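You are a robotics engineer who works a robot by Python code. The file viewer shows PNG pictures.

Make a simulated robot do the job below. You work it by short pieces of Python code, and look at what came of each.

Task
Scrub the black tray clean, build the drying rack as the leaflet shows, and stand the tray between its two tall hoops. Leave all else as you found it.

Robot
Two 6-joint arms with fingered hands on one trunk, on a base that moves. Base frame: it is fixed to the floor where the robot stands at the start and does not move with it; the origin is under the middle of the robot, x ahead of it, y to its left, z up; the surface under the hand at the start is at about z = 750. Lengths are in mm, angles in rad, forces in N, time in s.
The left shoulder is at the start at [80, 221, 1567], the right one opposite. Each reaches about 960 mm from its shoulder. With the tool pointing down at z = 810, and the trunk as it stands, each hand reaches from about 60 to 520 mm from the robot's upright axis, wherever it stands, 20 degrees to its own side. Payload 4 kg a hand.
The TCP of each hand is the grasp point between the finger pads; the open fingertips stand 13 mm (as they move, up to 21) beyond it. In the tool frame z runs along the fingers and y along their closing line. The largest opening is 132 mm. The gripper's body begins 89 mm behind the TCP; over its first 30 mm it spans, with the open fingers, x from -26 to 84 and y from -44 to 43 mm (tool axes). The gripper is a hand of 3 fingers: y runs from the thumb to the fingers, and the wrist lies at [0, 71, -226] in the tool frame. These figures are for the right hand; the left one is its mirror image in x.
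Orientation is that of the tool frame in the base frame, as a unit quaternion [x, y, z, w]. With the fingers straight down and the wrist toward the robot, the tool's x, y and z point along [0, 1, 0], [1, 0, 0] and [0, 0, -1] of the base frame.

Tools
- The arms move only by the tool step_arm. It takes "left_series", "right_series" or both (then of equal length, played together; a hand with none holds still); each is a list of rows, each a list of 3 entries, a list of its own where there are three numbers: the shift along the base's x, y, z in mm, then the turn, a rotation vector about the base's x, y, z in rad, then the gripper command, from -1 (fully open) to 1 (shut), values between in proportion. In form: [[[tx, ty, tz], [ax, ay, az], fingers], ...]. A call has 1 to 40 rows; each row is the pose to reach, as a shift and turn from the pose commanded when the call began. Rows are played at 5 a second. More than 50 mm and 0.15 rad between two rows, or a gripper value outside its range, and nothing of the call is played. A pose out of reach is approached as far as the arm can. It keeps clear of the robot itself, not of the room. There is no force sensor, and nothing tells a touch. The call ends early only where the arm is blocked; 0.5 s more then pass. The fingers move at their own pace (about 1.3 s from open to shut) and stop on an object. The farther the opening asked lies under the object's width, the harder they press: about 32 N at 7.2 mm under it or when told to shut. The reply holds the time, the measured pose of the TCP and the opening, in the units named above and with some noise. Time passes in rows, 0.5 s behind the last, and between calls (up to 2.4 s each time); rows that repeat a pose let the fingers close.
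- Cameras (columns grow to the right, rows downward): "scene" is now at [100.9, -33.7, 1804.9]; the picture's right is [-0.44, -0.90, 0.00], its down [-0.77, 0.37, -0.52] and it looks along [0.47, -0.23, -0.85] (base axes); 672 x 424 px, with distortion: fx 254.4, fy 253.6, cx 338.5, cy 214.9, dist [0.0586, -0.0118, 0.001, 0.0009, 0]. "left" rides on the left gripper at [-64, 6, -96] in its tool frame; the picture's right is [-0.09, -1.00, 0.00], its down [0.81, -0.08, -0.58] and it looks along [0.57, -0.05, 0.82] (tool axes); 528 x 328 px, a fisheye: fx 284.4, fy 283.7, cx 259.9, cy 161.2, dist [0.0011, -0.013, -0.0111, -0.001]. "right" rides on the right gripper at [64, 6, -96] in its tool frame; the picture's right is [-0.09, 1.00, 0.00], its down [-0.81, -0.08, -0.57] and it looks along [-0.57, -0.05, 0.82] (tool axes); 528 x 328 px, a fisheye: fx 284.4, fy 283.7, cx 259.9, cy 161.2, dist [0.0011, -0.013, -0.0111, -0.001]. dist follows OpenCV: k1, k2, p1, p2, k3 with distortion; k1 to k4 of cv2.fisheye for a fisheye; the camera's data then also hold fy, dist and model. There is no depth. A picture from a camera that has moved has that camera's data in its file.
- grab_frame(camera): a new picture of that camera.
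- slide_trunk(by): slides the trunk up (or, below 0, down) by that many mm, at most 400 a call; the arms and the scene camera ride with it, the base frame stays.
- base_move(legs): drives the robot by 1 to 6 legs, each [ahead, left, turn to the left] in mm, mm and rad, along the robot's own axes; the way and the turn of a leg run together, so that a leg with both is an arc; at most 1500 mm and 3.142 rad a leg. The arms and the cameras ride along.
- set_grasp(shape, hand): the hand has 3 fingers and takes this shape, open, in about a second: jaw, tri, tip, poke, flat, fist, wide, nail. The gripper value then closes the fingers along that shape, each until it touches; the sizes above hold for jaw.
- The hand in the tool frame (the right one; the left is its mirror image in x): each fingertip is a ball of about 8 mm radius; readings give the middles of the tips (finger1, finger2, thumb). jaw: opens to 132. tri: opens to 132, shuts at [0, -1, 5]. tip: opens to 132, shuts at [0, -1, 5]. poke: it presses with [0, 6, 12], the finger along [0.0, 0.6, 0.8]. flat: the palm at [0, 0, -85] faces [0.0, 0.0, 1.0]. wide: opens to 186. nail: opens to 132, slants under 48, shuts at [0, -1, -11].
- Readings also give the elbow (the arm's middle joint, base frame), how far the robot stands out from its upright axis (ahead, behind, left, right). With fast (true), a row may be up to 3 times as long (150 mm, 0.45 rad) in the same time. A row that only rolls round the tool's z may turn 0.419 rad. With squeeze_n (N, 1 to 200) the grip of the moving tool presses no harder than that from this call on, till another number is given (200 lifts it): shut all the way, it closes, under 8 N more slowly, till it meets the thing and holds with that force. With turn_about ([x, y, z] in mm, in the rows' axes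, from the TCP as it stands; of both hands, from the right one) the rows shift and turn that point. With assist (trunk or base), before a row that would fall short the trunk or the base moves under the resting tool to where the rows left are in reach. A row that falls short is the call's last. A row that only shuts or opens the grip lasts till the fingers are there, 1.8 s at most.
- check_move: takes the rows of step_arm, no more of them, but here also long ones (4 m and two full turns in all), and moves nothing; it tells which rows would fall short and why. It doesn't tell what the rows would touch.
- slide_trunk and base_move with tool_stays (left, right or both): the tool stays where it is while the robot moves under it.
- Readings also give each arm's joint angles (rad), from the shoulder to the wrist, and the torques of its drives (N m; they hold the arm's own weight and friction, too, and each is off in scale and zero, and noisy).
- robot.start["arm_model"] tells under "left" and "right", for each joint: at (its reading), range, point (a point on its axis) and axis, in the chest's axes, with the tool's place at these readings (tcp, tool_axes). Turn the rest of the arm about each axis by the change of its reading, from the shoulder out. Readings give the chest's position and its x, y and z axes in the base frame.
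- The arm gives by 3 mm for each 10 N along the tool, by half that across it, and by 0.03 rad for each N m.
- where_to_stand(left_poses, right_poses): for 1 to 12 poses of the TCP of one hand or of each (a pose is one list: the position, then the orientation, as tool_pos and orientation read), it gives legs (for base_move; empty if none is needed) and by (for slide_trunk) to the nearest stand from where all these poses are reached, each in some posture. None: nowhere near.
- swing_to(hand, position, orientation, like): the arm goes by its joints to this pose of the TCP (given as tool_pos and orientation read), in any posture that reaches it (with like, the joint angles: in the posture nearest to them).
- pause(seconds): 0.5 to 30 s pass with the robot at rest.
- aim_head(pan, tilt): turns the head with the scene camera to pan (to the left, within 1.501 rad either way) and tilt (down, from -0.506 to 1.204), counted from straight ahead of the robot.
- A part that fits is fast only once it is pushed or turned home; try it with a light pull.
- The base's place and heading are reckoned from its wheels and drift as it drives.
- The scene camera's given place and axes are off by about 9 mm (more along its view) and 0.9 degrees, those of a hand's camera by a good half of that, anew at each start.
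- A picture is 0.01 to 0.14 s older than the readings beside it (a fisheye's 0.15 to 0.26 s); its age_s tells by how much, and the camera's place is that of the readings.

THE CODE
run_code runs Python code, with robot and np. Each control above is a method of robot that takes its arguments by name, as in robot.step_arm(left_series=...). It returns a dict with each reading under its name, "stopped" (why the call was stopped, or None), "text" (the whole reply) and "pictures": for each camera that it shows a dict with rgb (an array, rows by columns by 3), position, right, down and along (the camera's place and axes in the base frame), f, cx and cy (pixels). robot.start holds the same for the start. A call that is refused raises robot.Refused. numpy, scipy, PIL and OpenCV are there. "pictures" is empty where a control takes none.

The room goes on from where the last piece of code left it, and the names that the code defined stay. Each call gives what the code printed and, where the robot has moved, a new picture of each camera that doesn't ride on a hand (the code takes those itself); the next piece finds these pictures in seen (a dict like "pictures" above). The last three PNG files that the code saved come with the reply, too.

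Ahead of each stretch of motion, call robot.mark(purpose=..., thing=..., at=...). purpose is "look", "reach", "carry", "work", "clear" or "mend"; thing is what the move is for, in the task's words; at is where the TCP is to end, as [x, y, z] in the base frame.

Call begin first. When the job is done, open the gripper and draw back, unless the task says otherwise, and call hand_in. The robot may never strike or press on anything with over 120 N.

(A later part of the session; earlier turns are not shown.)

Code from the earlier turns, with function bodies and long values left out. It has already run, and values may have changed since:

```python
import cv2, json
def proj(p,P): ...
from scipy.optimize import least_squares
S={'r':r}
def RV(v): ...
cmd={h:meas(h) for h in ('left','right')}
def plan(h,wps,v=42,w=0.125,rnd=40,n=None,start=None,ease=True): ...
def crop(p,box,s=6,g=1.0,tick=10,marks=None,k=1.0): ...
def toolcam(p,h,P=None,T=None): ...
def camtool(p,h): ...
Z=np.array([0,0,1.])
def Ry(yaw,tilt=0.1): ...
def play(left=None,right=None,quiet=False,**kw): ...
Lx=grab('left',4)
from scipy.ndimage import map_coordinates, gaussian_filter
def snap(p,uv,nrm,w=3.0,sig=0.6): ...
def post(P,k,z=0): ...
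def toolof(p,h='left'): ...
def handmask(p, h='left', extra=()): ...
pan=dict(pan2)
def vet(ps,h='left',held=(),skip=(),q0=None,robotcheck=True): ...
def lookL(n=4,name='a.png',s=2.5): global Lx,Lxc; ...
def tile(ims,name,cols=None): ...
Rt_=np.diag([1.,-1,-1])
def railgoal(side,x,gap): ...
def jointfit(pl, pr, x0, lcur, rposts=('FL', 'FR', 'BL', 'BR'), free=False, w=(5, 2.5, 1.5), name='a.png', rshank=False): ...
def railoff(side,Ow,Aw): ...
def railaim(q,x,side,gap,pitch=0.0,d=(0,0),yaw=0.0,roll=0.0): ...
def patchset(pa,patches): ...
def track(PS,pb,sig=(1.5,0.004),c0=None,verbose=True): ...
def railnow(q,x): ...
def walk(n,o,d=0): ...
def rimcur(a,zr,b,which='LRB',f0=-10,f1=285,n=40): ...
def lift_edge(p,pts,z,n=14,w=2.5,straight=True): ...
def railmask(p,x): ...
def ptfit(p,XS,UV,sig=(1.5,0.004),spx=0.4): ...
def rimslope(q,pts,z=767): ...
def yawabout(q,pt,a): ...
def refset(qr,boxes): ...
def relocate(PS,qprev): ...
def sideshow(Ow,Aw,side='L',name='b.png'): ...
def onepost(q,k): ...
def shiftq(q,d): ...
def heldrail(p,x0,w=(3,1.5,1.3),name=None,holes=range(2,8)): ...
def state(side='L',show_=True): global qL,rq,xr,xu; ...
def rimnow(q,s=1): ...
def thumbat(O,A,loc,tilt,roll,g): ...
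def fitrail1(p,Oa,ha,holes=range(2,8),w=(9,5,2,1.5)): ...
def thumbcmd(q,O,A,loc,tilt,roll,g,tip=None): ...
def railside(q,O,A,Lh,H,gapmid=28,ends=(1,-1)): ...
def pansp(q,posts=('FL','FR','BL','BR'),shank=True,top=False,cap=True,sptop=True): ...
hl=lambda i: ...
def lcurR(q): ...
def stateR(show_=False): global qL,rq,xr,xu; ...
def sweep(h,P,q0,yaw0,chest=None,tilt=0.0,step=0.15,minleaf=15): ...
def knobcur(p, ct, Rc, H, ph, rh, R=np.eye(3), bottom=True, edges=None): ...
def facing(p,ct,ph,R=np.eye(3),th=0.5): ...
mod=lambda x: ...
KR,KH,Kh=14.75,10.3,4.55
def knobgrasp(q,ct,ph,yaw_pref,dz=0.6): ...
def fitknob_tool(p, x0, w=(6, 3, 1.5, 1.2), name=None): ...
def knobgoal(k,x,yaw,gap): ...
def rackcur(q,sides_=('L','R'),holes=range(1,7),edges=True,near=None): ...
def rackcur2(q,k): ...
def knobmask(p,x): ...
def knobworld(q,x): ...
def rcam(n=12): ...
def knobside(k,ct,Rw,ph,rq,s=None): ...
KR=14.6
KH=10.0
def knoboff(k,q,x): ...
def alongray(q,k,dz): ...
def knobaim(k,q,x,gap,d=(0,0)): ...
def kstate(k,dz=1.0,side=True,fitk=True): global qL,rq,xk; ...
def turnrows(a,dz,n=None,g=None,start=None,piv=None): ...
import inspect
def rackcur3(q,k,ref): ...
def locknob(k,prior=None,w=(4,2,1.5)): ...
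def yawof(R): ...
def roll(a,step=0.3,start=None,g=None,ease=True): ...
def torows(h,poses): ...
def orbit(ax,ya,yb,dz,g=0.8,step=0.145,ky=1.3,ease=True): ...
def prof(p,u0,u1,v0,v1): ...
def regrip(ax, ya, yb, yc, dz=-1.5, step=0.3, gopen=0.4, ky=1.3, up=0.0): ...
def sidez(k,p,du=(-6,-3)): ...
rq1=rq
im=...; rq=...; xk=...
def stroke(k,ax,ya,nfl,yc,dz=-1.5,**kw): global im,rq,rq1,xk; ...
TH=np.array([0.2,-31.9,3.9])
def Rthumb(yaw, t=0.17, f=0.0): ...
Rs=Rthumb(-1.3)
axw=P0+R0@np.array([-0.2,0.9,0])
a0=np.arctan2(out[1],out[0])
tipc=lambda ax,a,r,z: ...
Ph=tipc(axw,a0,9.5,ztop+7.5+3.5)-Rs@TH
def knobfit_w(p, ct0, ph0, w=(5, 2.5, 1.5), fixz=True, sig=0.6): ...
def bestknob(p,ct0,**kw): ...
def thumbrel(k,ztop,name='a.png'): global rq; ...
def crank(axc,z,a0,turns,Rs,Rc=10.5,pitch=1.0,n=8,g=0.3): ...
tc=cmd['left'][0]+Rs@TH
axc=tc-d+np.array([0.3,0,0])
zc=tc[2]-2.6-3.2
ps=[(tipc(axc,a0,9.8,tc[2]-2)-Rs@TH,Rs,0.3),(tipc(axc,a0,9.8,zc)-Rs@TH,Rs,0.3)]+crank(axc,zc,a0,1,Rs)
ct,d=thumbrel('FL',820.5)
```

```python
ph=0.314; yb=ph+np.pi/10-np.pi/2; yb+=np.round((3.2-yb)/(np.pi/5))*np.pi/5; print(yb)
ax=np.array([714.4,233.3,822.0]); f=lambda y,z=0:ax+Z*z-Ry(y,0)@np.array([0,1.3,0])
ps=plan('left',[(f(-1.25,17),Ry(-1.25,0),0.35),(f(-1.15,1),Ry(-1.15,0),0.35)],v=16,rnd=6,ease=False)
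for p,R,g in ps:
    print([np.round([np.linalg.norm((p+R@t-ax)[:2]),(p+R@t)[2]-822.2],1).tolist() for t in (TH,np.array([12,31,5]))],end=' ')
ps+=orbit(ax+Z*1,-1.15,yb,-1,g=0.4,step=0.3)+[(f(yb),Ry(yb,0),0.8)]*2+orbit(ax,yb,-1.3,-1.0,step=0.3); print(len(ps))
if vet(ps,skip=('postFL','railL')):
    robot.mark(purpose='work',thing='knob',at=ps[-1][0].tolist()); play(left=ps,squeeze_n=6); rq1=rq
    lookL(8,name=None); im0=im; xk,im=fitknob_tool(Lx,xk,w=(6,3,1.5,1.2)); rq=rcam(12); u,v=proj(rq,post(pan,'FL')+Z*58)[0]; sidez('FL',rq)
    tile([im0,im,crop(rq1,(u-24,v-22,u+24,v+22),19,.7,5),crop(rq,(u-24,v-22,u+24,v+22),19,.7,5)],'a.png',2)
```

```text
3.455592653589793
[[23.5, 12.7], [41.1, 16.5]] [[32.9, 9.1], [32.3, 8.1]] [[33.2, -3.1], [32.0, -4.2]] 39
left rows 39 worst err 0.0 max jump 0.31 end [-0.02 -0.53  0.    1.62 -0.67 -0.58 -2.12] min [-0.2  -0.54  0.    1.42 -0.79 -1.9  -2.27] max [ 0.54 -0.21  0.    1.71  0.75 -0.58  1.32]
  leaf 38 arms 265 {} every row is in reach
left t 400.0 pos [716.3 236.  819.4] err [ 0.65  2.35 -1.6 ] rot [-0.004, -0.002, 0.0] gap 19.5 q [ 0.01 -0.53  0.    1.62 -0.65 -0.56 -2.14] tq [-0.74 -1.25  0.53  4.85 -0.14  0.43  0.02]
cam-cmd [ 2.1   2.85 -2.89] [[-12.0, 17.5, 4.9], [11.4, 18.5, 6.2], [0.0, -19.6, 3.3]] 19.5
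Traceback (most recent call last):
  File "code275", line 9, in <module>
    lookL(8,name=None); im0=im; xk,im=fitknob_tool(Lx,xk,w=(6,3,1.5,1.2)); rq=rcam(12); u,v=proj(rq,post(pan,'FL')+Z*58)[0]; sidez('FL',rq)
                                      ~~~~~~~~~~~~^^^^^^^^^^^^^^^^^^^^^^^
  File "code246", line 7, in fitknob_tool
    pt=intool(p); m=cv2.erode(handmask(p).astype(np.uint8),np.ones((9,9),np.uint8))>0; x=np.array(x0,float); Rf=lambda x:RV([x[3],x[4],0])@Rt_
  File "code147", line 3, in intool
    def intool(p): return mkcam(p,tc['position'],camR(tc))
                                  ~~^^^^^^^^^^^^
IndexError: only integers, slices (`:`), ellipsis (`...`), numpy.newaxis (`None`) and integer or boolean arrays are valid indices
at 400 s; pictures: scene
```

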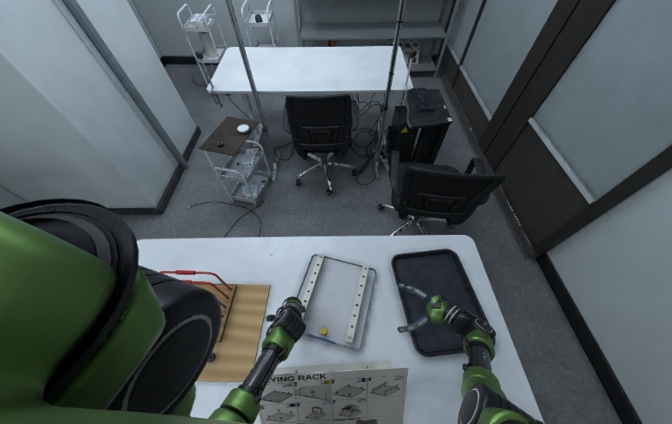

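```python
import types,dis
def usedglobals():
    U={}
    def walk(co,nm):
        for ins in dis.get_instructions(co):
            if ins.opname=='LOAD_GLOBAL': U.setdefault(ins.argval,set()).add(nm)
        for k in co.co_consts:
            if isinstance(k,types.CodeType): walk(k,nm)
    for nm,fn in list(globals().items()):
        if isinstance(fn,types.FunctionType) and fn.__code__.co_filename.startswith('code'): walk(fn.__code__,nm)
    return {k:sorted(v) for k,v in U.items() if k in globals() and not isinstance(globals()[k],(types.FunctionType,types.ModuleType,type))}
UG=usedglobals(); print({k:v[:4] for k,v in UG.items()})
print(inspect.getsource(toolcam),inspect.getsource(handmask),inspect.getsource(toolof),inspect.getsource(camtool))
```

```text
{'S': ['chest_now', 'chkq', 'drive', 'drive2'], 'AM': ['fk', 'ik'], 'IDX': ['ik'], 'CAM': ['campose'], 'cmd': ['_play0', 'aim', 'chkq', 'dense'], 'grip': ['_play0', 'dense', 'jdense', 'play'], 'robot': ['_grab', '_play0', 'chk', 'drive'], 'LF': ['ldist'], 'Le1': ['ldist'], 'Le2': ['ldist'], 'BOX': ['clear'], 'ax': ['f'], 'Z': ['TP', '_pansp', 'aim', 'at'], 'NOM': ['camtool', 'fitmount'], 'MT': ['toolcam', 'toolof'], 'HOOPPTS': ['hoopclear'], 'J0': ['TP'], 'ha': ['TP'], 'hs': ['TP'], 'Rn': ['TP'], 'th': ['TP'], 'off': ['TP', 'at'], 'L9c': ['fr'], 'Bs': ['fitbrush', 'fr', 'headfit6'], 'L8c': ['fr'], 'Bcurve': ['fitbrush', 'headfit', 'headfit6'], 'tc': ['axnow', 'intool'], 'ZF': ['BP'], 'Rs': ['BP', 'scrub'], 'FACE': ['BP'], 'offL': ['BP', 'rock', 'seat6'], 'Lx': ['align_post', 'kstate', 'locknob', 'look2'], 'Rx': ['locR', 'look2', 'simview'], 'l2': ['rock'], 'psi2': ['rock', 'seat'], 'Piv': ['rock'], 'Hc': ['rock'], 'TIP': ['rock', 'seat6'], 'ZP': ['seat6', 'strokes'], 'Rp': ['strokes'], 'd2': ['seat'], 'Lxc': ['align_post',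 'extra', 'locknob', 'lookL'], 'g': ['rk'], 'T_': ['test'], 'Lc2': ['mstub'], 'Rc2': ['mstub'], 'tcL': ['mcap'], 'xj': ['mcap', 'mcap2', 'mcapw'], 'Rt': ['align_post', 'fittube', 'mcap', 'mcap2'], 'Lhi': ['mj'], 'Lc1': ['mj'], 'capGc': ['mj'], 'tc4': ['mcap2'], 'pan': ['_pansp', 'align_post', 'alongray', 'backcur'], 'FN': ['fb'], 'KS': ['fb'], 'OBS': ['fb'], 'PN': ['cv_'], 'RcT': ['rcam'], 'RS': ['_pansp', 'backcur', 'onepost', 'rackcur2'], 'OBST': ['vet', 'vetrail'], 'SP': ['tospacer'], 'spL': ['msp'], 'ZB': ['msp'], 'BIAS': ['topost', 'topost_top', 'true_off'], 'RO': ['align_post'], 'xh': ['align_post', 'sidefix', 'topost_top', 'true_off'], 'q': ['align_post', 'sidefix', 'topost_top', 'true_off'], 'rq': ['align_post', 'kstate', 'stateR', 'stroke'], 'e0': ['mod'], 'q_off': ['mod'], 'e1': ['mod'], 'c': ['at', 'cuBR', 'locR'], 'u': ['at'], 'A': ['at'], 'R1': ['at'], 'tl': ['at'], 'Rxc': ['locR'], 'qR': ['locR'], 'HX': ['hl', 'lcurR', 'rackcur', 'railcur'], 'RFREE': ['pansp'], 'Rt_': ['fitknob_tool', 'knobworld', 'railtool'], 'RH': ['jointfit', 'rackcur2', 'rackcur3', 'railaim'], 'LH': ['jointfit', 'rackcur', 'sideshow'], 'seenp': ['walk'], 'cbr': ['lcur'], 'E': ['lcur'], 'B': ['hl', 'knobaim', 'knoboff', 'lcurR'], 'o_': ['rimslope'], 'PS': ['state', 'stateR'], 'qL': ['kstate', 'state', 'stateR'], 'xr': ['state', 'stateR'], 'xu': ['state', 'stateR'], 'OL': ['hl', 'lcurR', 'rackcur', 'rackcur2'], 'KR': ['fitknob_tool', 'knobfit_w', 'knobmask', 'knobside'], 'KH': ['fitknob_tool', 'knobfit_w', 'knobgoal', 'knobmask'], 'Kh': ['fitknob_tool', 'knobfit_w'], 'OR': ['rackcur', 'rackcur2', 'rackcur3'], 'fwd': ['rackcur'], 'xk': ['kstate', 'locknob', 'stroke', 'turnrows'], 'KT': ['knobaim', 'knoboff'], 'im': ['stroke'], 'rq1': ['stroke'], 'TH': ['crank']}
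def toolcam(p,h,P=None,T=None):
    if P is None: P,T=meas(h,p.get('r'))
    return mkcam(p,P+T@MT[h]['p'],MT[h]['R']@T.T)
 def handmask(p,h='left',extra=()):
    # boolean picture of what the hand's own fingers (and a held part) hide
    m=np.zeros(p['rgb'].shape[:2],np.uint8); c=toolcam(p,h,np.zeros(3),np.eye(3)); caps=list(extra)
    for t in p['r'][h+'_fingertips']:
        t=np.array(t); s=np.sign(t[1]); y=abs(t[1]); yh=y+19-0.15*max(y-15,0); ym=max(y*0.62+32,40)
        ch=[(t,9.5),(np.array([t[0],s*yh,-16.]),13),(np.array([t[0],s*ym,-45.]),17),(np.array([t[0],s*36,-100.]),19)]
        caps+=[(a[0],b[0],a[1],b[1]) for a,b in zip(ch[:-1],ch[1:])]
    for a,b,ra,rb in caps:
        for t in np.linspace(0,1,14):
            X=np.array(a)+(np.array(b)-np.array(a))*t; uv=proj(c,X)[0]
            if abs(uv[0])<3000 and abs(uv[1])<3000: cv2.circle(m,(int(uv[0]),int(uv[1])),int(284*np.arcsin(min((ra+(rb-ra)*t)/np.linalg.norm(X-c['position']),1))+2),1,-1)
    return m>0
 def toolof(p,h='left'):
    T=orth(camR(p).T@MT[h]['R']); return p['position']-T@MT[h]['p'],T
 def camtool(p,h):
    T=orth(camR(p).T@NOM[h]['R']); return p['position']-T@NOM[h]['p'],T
at 400 s; pictures: none, as the robot has not moved
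```

```python
def intool(p): return toolcam(p,'left',np.zeros(3),np.eye(3))
im0=im; xk,im=fitknob_tool(Lx,xk,w=(6,3,1.5,1.2)); rq=rcam(12); u,v=proj(rq,post(pan,'FL')+Z*58)[0]; sidez('FL',rq)
tile([im0,im,crop(rq1,(u-24,v-22,u+24,v+22),19,.7,5),crop(rq,(u-24,v-22,u+24,v+22),19,.7,5)],'a.png',2)
```

```text
knob in tool [0.73, 0.71, 0.4] [0.001, 0.04, 1.925] rms 0.29
edge v 83.02 top z 820.64 [18, 20, 35, 69, 103, 121, 124, 123, 123, 122]
at 400 s; pictures: a.png
```

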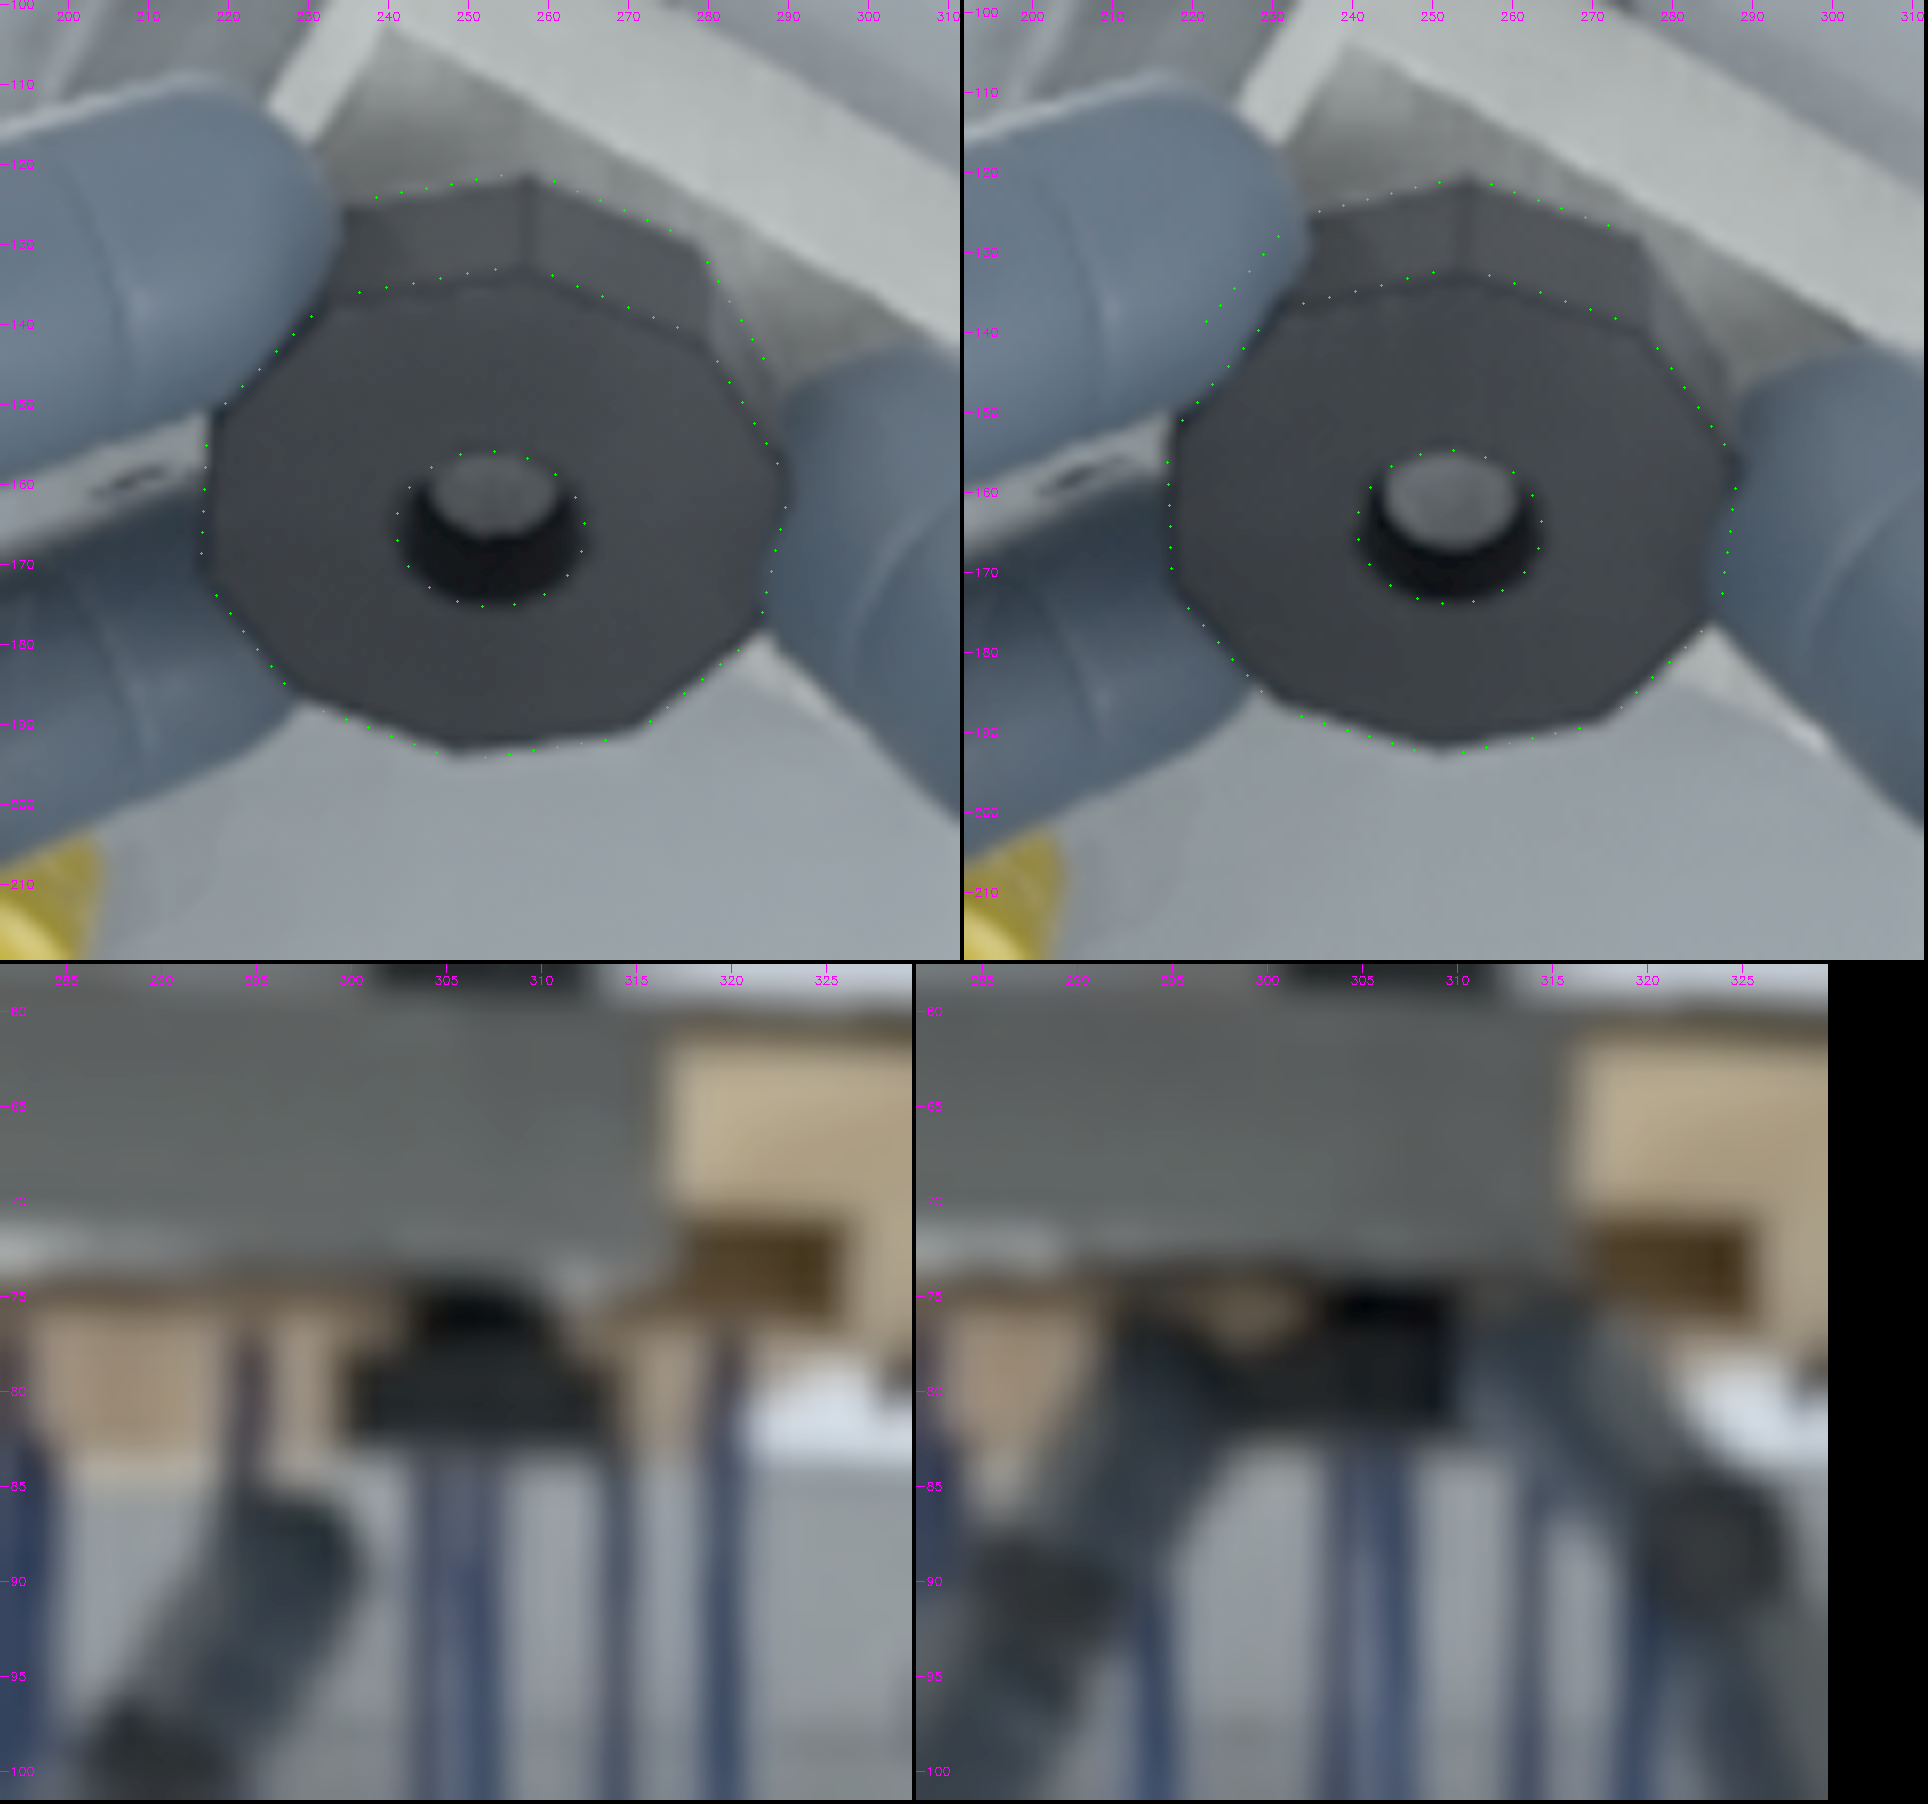

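```python
def regrip(ax,ya,yb,yc,dz=-1.5,step=0.3,gopen=0.42,ky=1.3,up=0.0,nshut=2):
    f=lambda y,z=0:ax+Z*z-Ry(y,0)@np.array([0,ky,0])
    ps=[(f(ya,up),Ry(ya,0),gopen)]+orbit(ax+Z*up,ya,yb,-up,g=gopen,step=step,ky=ky)
    ps+=[(f(yb),Ry(yb,0),0.8)]*nshut
    return ps+orbit(ax,yb,yc,dz,step=step,ky=ky)
def boregap(p,x):
    pt=intool(p); Rf=RV([x[3],x[4],0])@Rt_; s=np.linspace(-7,8,76); o=[]
    for off in (-0.8,0,0.8):
        uv=proj(pt,x[:3]+np.outer(s,RV([x[3],x[4],0])@[1,0,0])+np.array([0,off,0])); o.append(map_coordinates(p['rgb'].astype(float).mean(2),[uv[:,1],uv[:,0]],order=3))
    a=np.mean(o,0); i=np.argmin(np.where(s>-2,a,999)); lo=a[i]; hl=a[max(i-22,0):i].max(); hr=a[i:i+20].max()
    jl=i
    while a[jl]<(lo+hl)/2: jl-=1
    jr=i
    while a[jr]<(lo+hr)/2: jr+=1
    e0=np.interp((lo+hl)/2,[a[jl+1],a[jl]],[s[jl+1],s[jl]]); e1=np.interp((lo+hr)/2,[a[jr-1],a[jr]],[s[jr-1],s[jr]])
    cpos=RV([x[3],x[4],0]).T@(pt['position']-x[:3]); dd=(e1-e0-1.25)/((-cpos[0]+2)/-cpos[2]); print('dark band',round(e1-e0,2),'post top under knob top',round(dd,2),'contrast',int(hl-lo),int(hr-lo)); return dd
from scipy.ndimage import map_coordinates
boregap(Lx,xk)
stroke('FL',np.array([714.4,233.5,821.2]),-1.3,7,-1.3,dz=-1); boregap(Lx,xk)
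```

```text
dark band 3.69 post top under knob top 3.57 contrast 51 23
35 turn 4.44
left rows 35 worst err 0.0 max jump 0.31 end [-0.02 -0.53  0.    1.62 -0.67 -0.58 -2.12] min [-0.2  -0.53  0.    1.41 -0.8  -1.9  -2.12] max [ 0.52 -0.21  0.    1.62  0.68 -0.58  1.11]
  leaf 38 arms 265 {} every row is in reach
left t 409.3 pos [715.2 234.2 817.7] err [-0.45  0.35 -2.5 ] rot [-0.005, 0.006, 0.001] gap 22.6 q [ 0.01 -0.53  0.    1.62 -0.64 -0.56 -2.15] tq [ 0.18 -2.02  0.61  4.17 -0.16  0.21 -0.11]
cam-cmd [ 1.63  1.73 -1.54] [[-12.6, 18.4, 5.2], [11.7, 16.6, 4.3], [0.2, -19.0, 2.6]] 22.6
knob in tool [0.07, 0.59, -0.24] [0.034, 0.042, 2.036] rms 0.34
edge v 81.8 top z 818.17 [20, 35, 72, 107, 116, 113, 110, 109, 109, 109]
dark band 3.0 post top under knob top 2.58 contrast 58 23
at 409 s; pictures: scene, a.png
```

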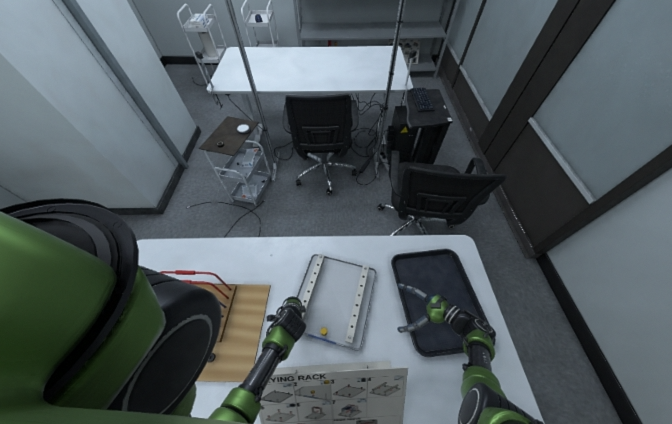

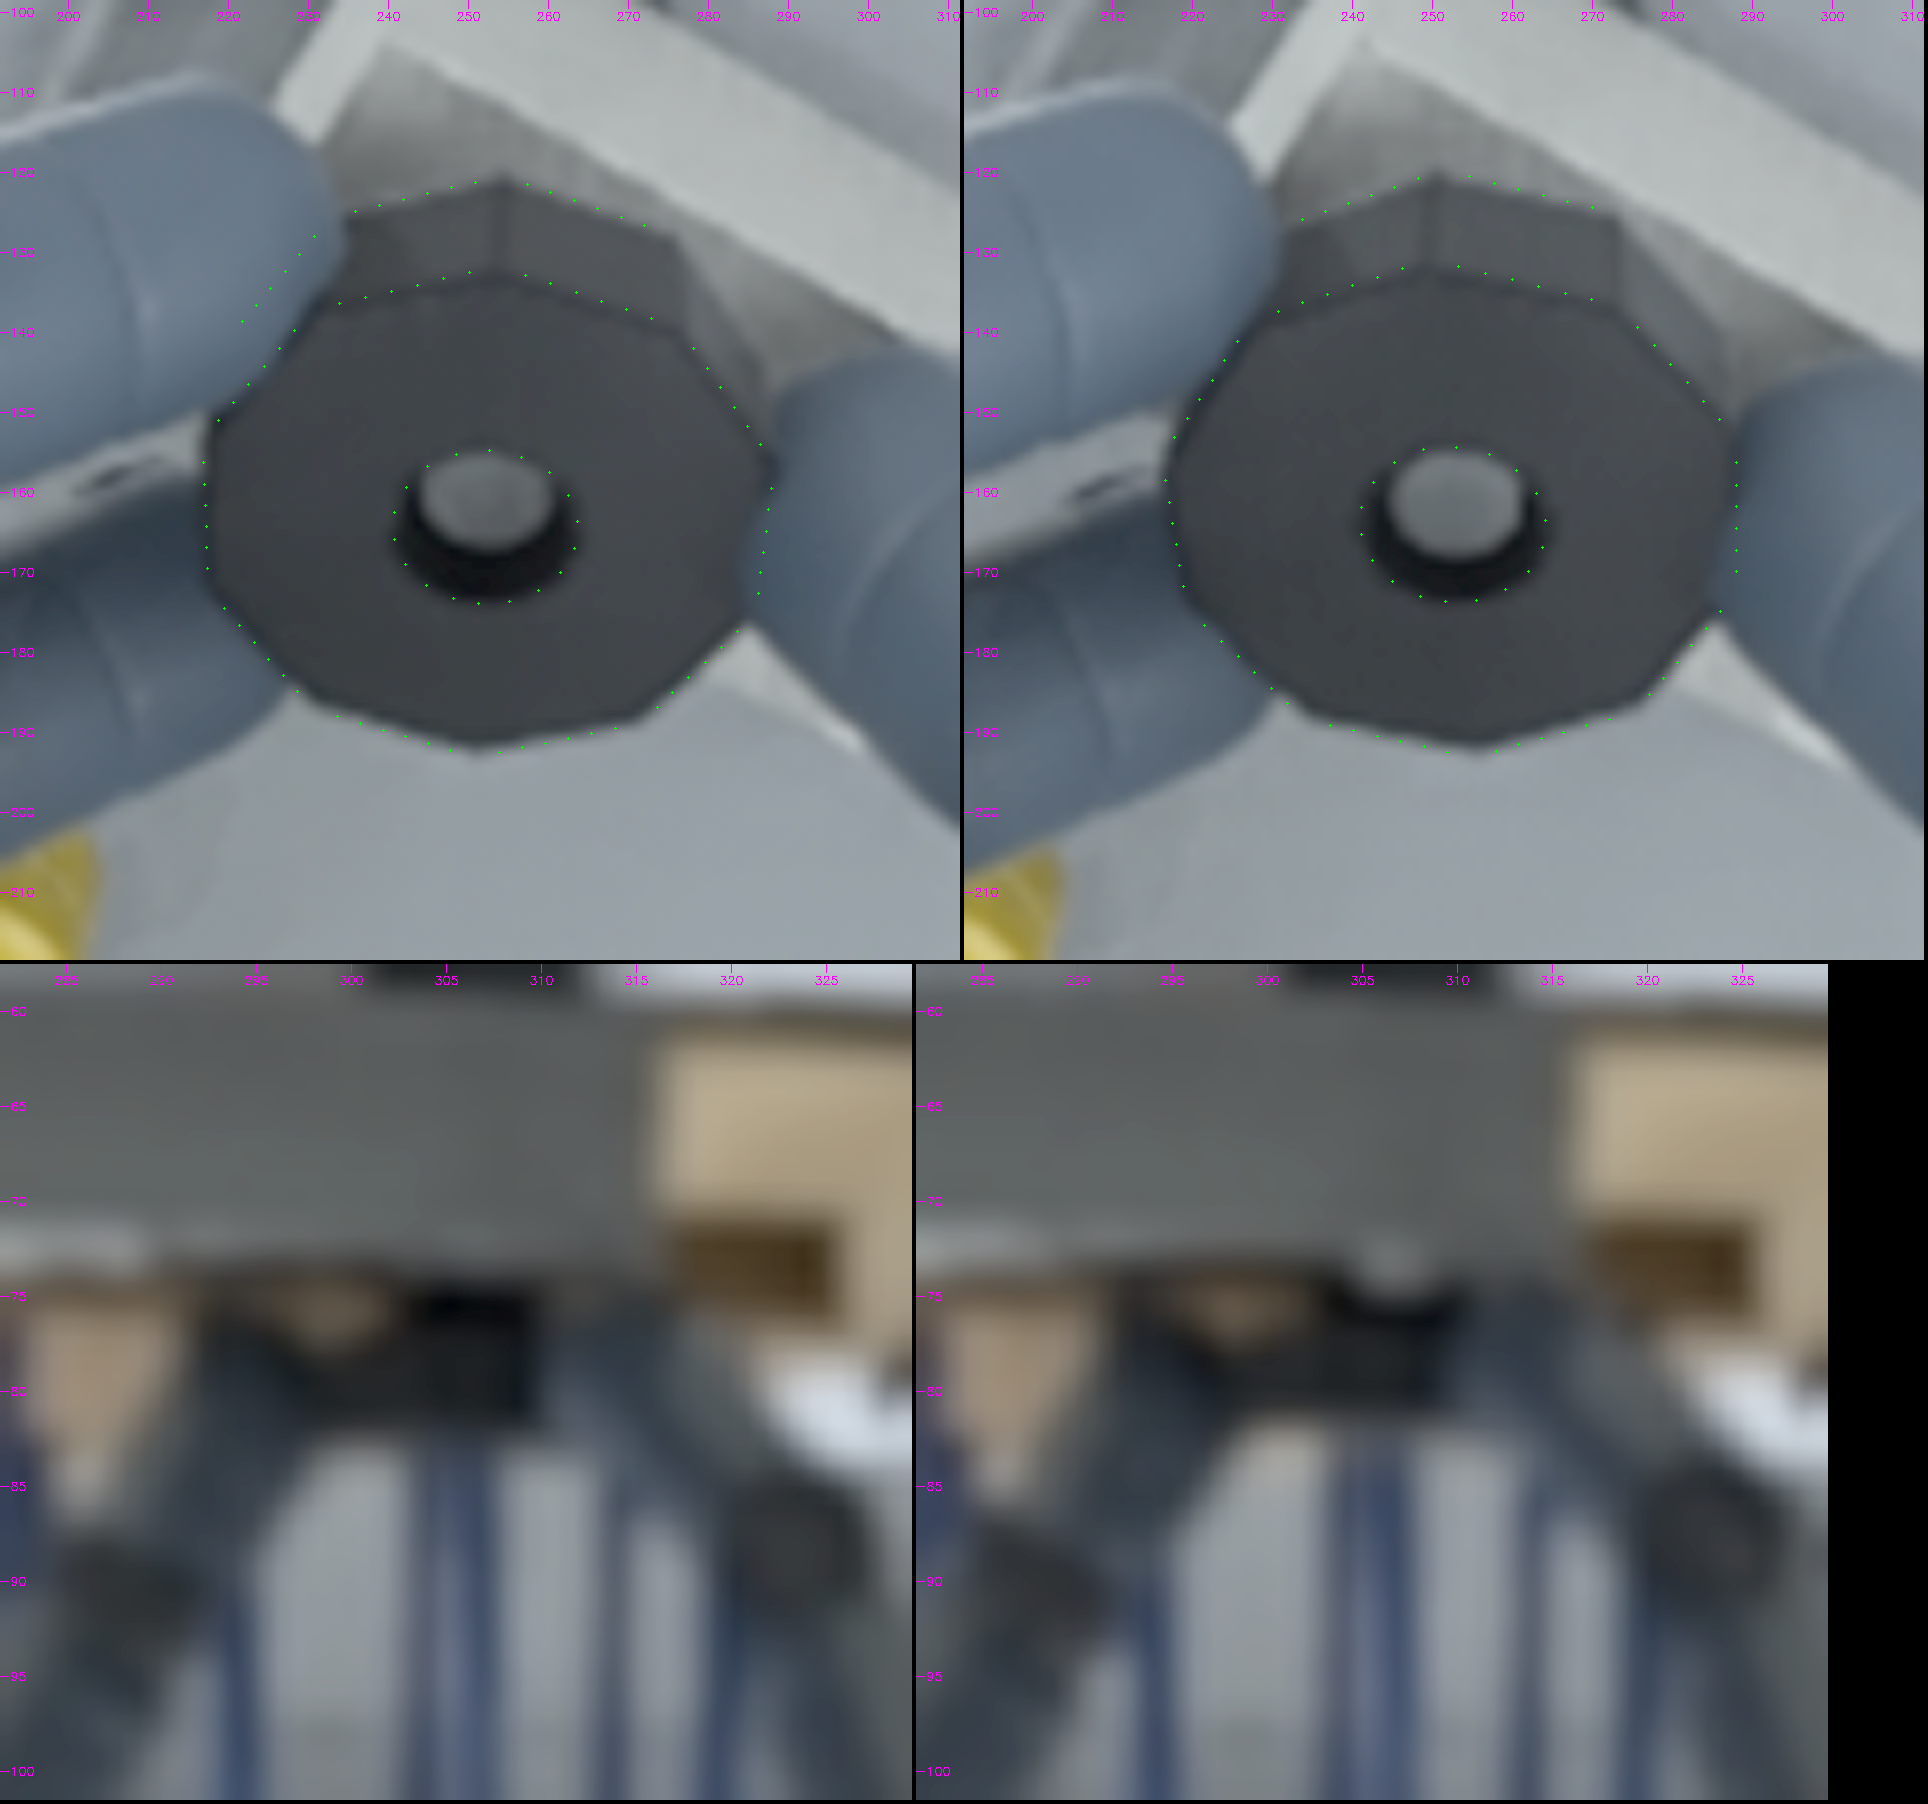

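```python
stroke('FL',np.array([714.4,233.8,820.6]),-1.3,7,-1.3,dz=-1); boregap(Lx,xk)
```

```text
37 turn 4.55
left rows 37 worst err 0.0 max jump 0.3 end [-0.02 -0.53  0.    1.62 -0.67 -0.57 -2.12] min [-0.19 -0.53  0.    1.41 -0.8  -1.9  -2.12] max [ 0.54 -0.21  0.    1.62  0.71 -0.57  1.18]
  leaf 37 arms 266 {} every row is in reach
left t 419.0 pos [714.8 234.5 817.4] err [-0.85  0.35 -2.2 ] rot [-0.005, 0.004, 0.001] gap 20.5 q [ 0.01 -0.53  0.    1.62 -0.65 -0.56 -2.15] tq [ 0.31 -1.56  0.59  4.79 -0.35  0.31 -0.12]
cam-cmd [ 1.7   2.75 -2.86] [[-12.6, 18.4, 5.2], [11.7, 16.1, 5.0], [0.0, -19.4, 3.8]] 20.5
knob in tool [0.52, 0.13, 0.21] [0.03, 0.038, 2.128] rms 0.35
edge v 81.73 top z 818.14 [20, 39, 77, 110, 115, 110, 108, 107, 107, 108]
dark band 2.47 post top under knob top 1.79 contrast 72 24
at 419 s; pictures: scene, a.png
```

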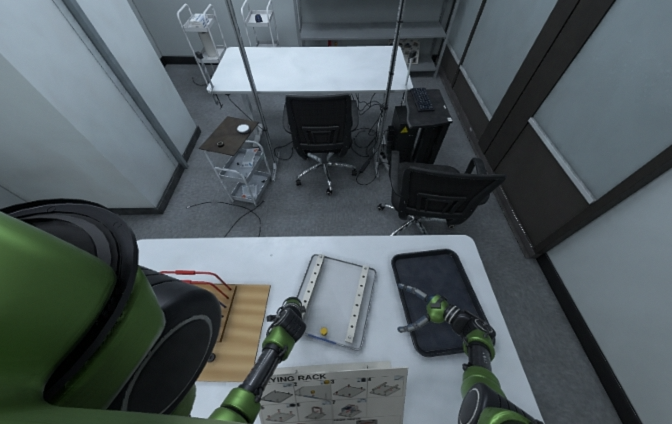

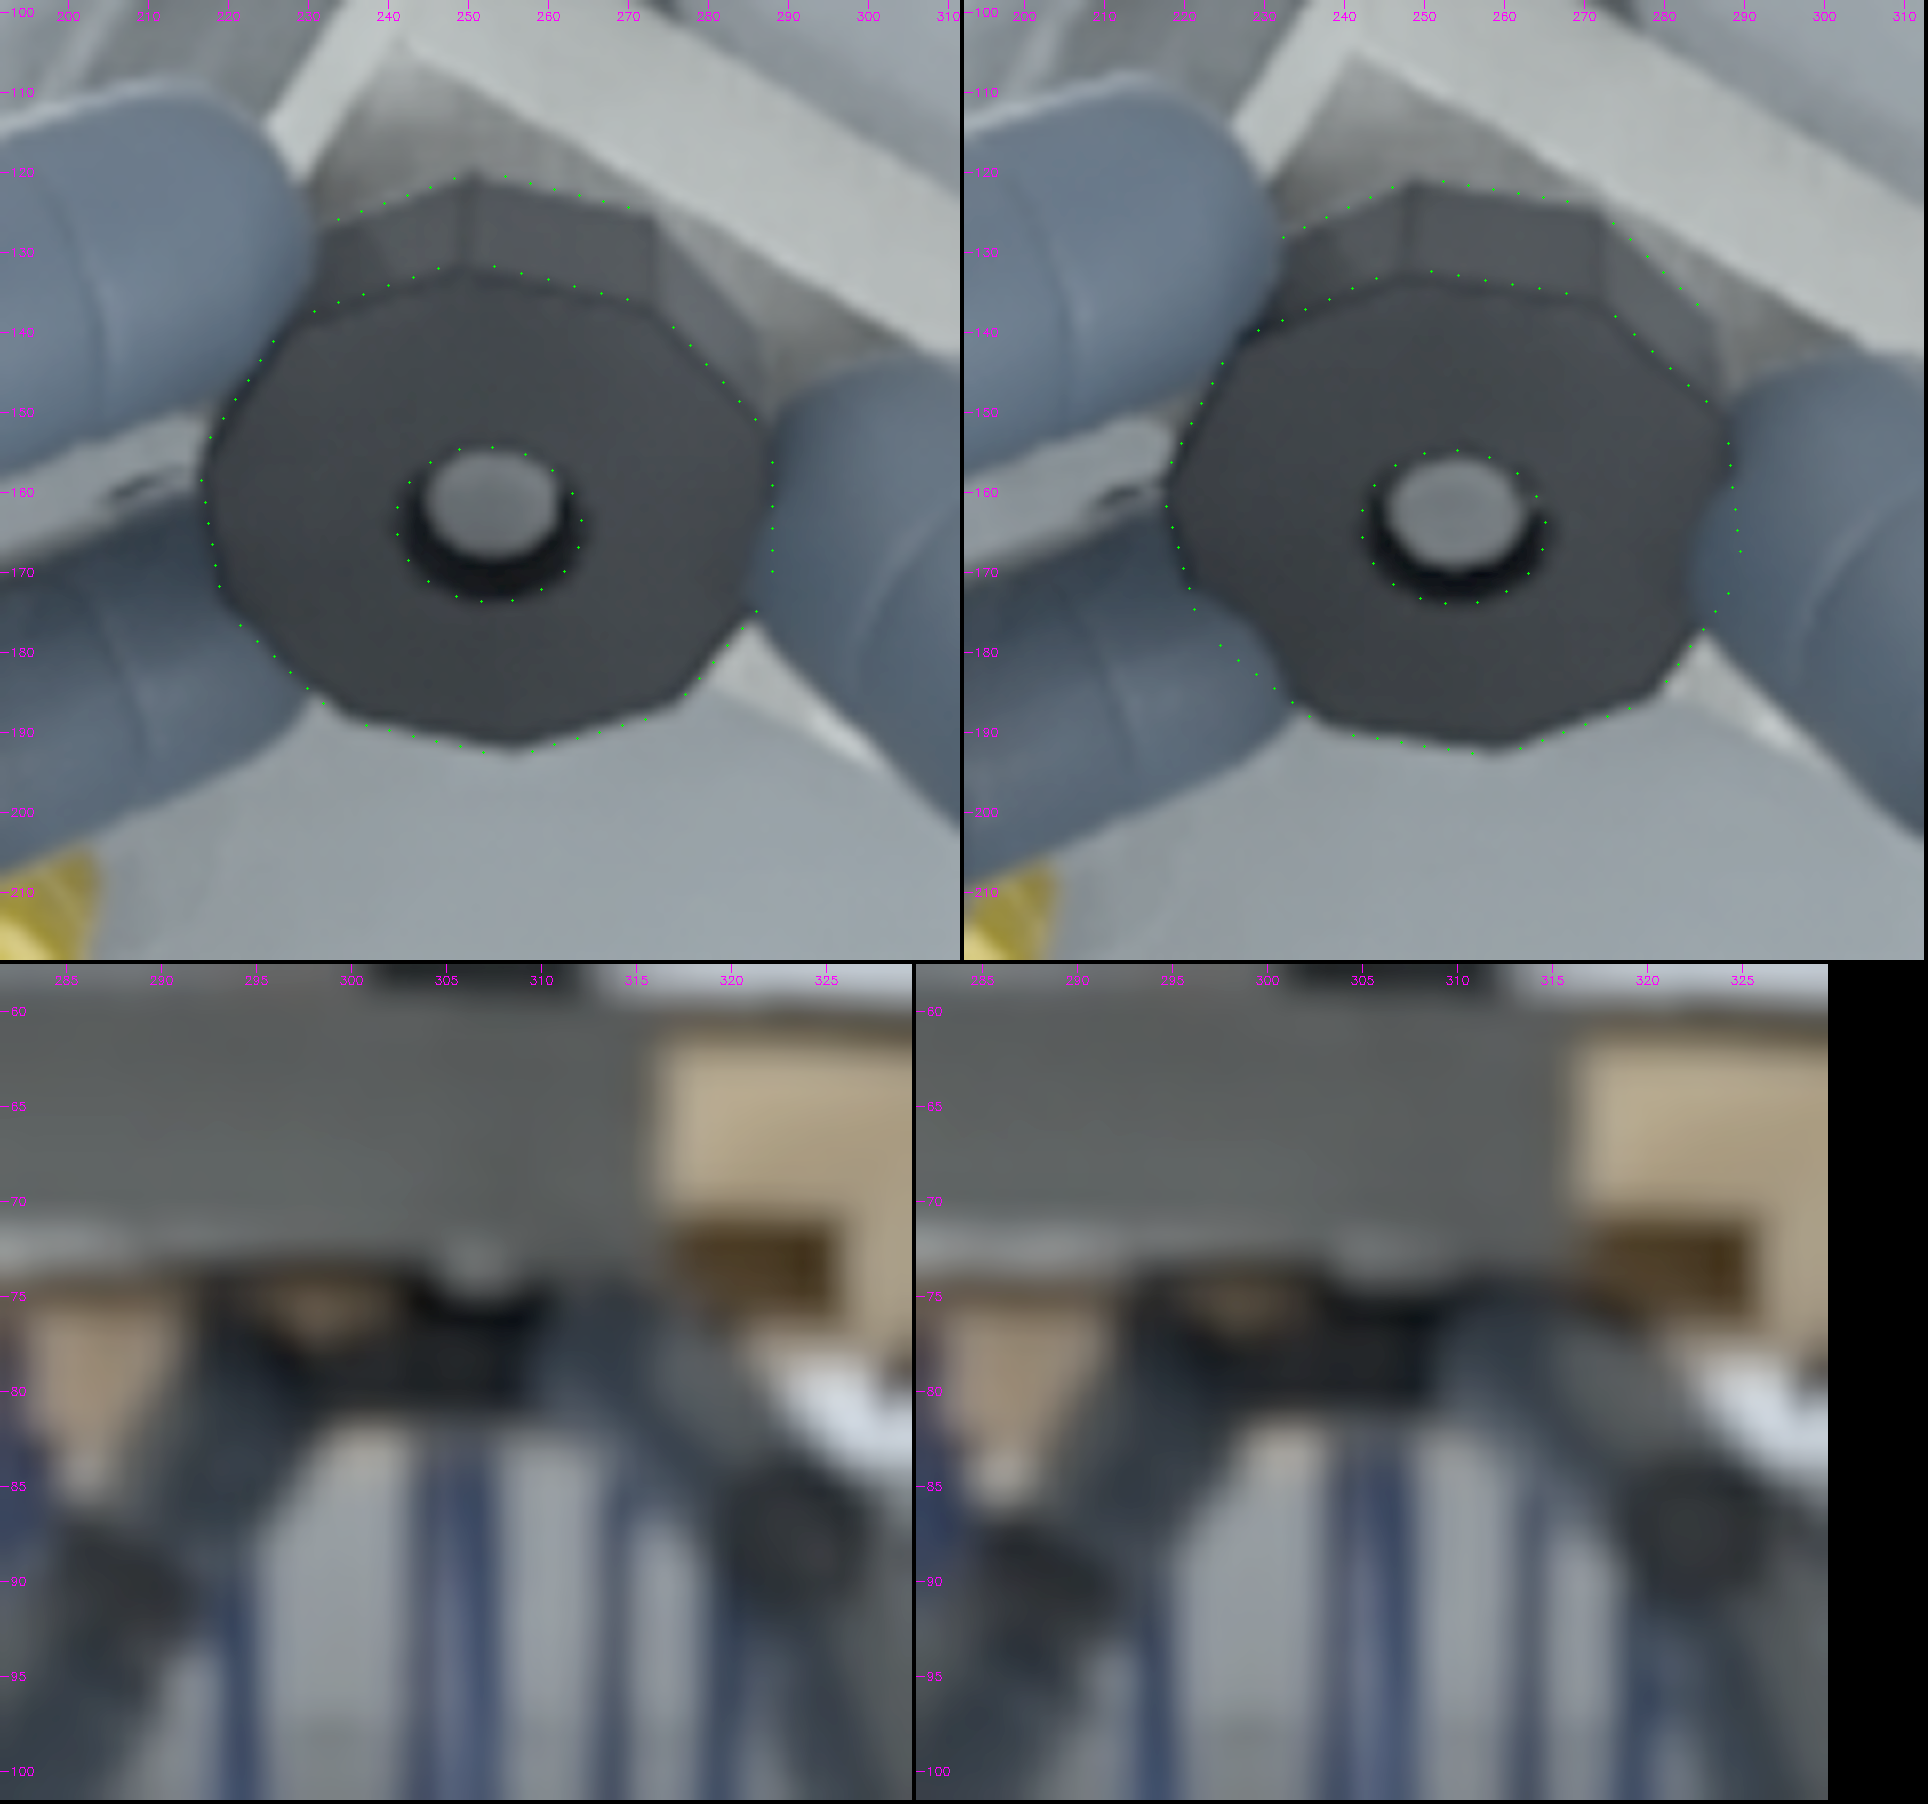

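```python
stroke('FL',np.array([714.4,233.8,820.4]),-1.3,7,-1.3,dz=-0.3); boregap(Lx,xk)
```

```text
37 turn 4.64
left rows 37 worst err 0.0 max jump 0.3 end [-0.02 -0.53  0.    1.62 -0.67 -0.58 -2.12] min [-0.19 -0.53  0.    1.41 -0.8  -1.9  -2.12] max [ 0.54 -0.21  0.    1.62  0.73 -0.58  1.24]
  leaf 38 arms 265 {} every row is in reach
left t 428.7 pos [715.6 234.4 817.8] err [-0.05  0.25 -2.3 ] rot [-0.005, -0.004, 0.003] gap 22.9 q [ 0.   -0.53  0.    1.62 -0.67 -0.55 -2.13] tq [ 0.19 -1.4   0.6   4.85 -0.35  0.38 -0.12]
cam-cmd [ 2.75  1.95 -2.1 ] [[-12.6, 18.4, 5.2], [11.8, 18.6, 3.3], [-0.6, -19.3, 2.5]] 22.9
knob in tool [0.38, 0.86, 0.99] [0.033, 0.04, 2.128] rms 0.36
edge v 81.89 top z 818.66 [19, 37, 78, 117, 127, 124, 122, 122, 122, 121]
dark band 2.54 post top under knob top 1.91 contrast 71 25
at 429 s; pictures: scene, a.png
```

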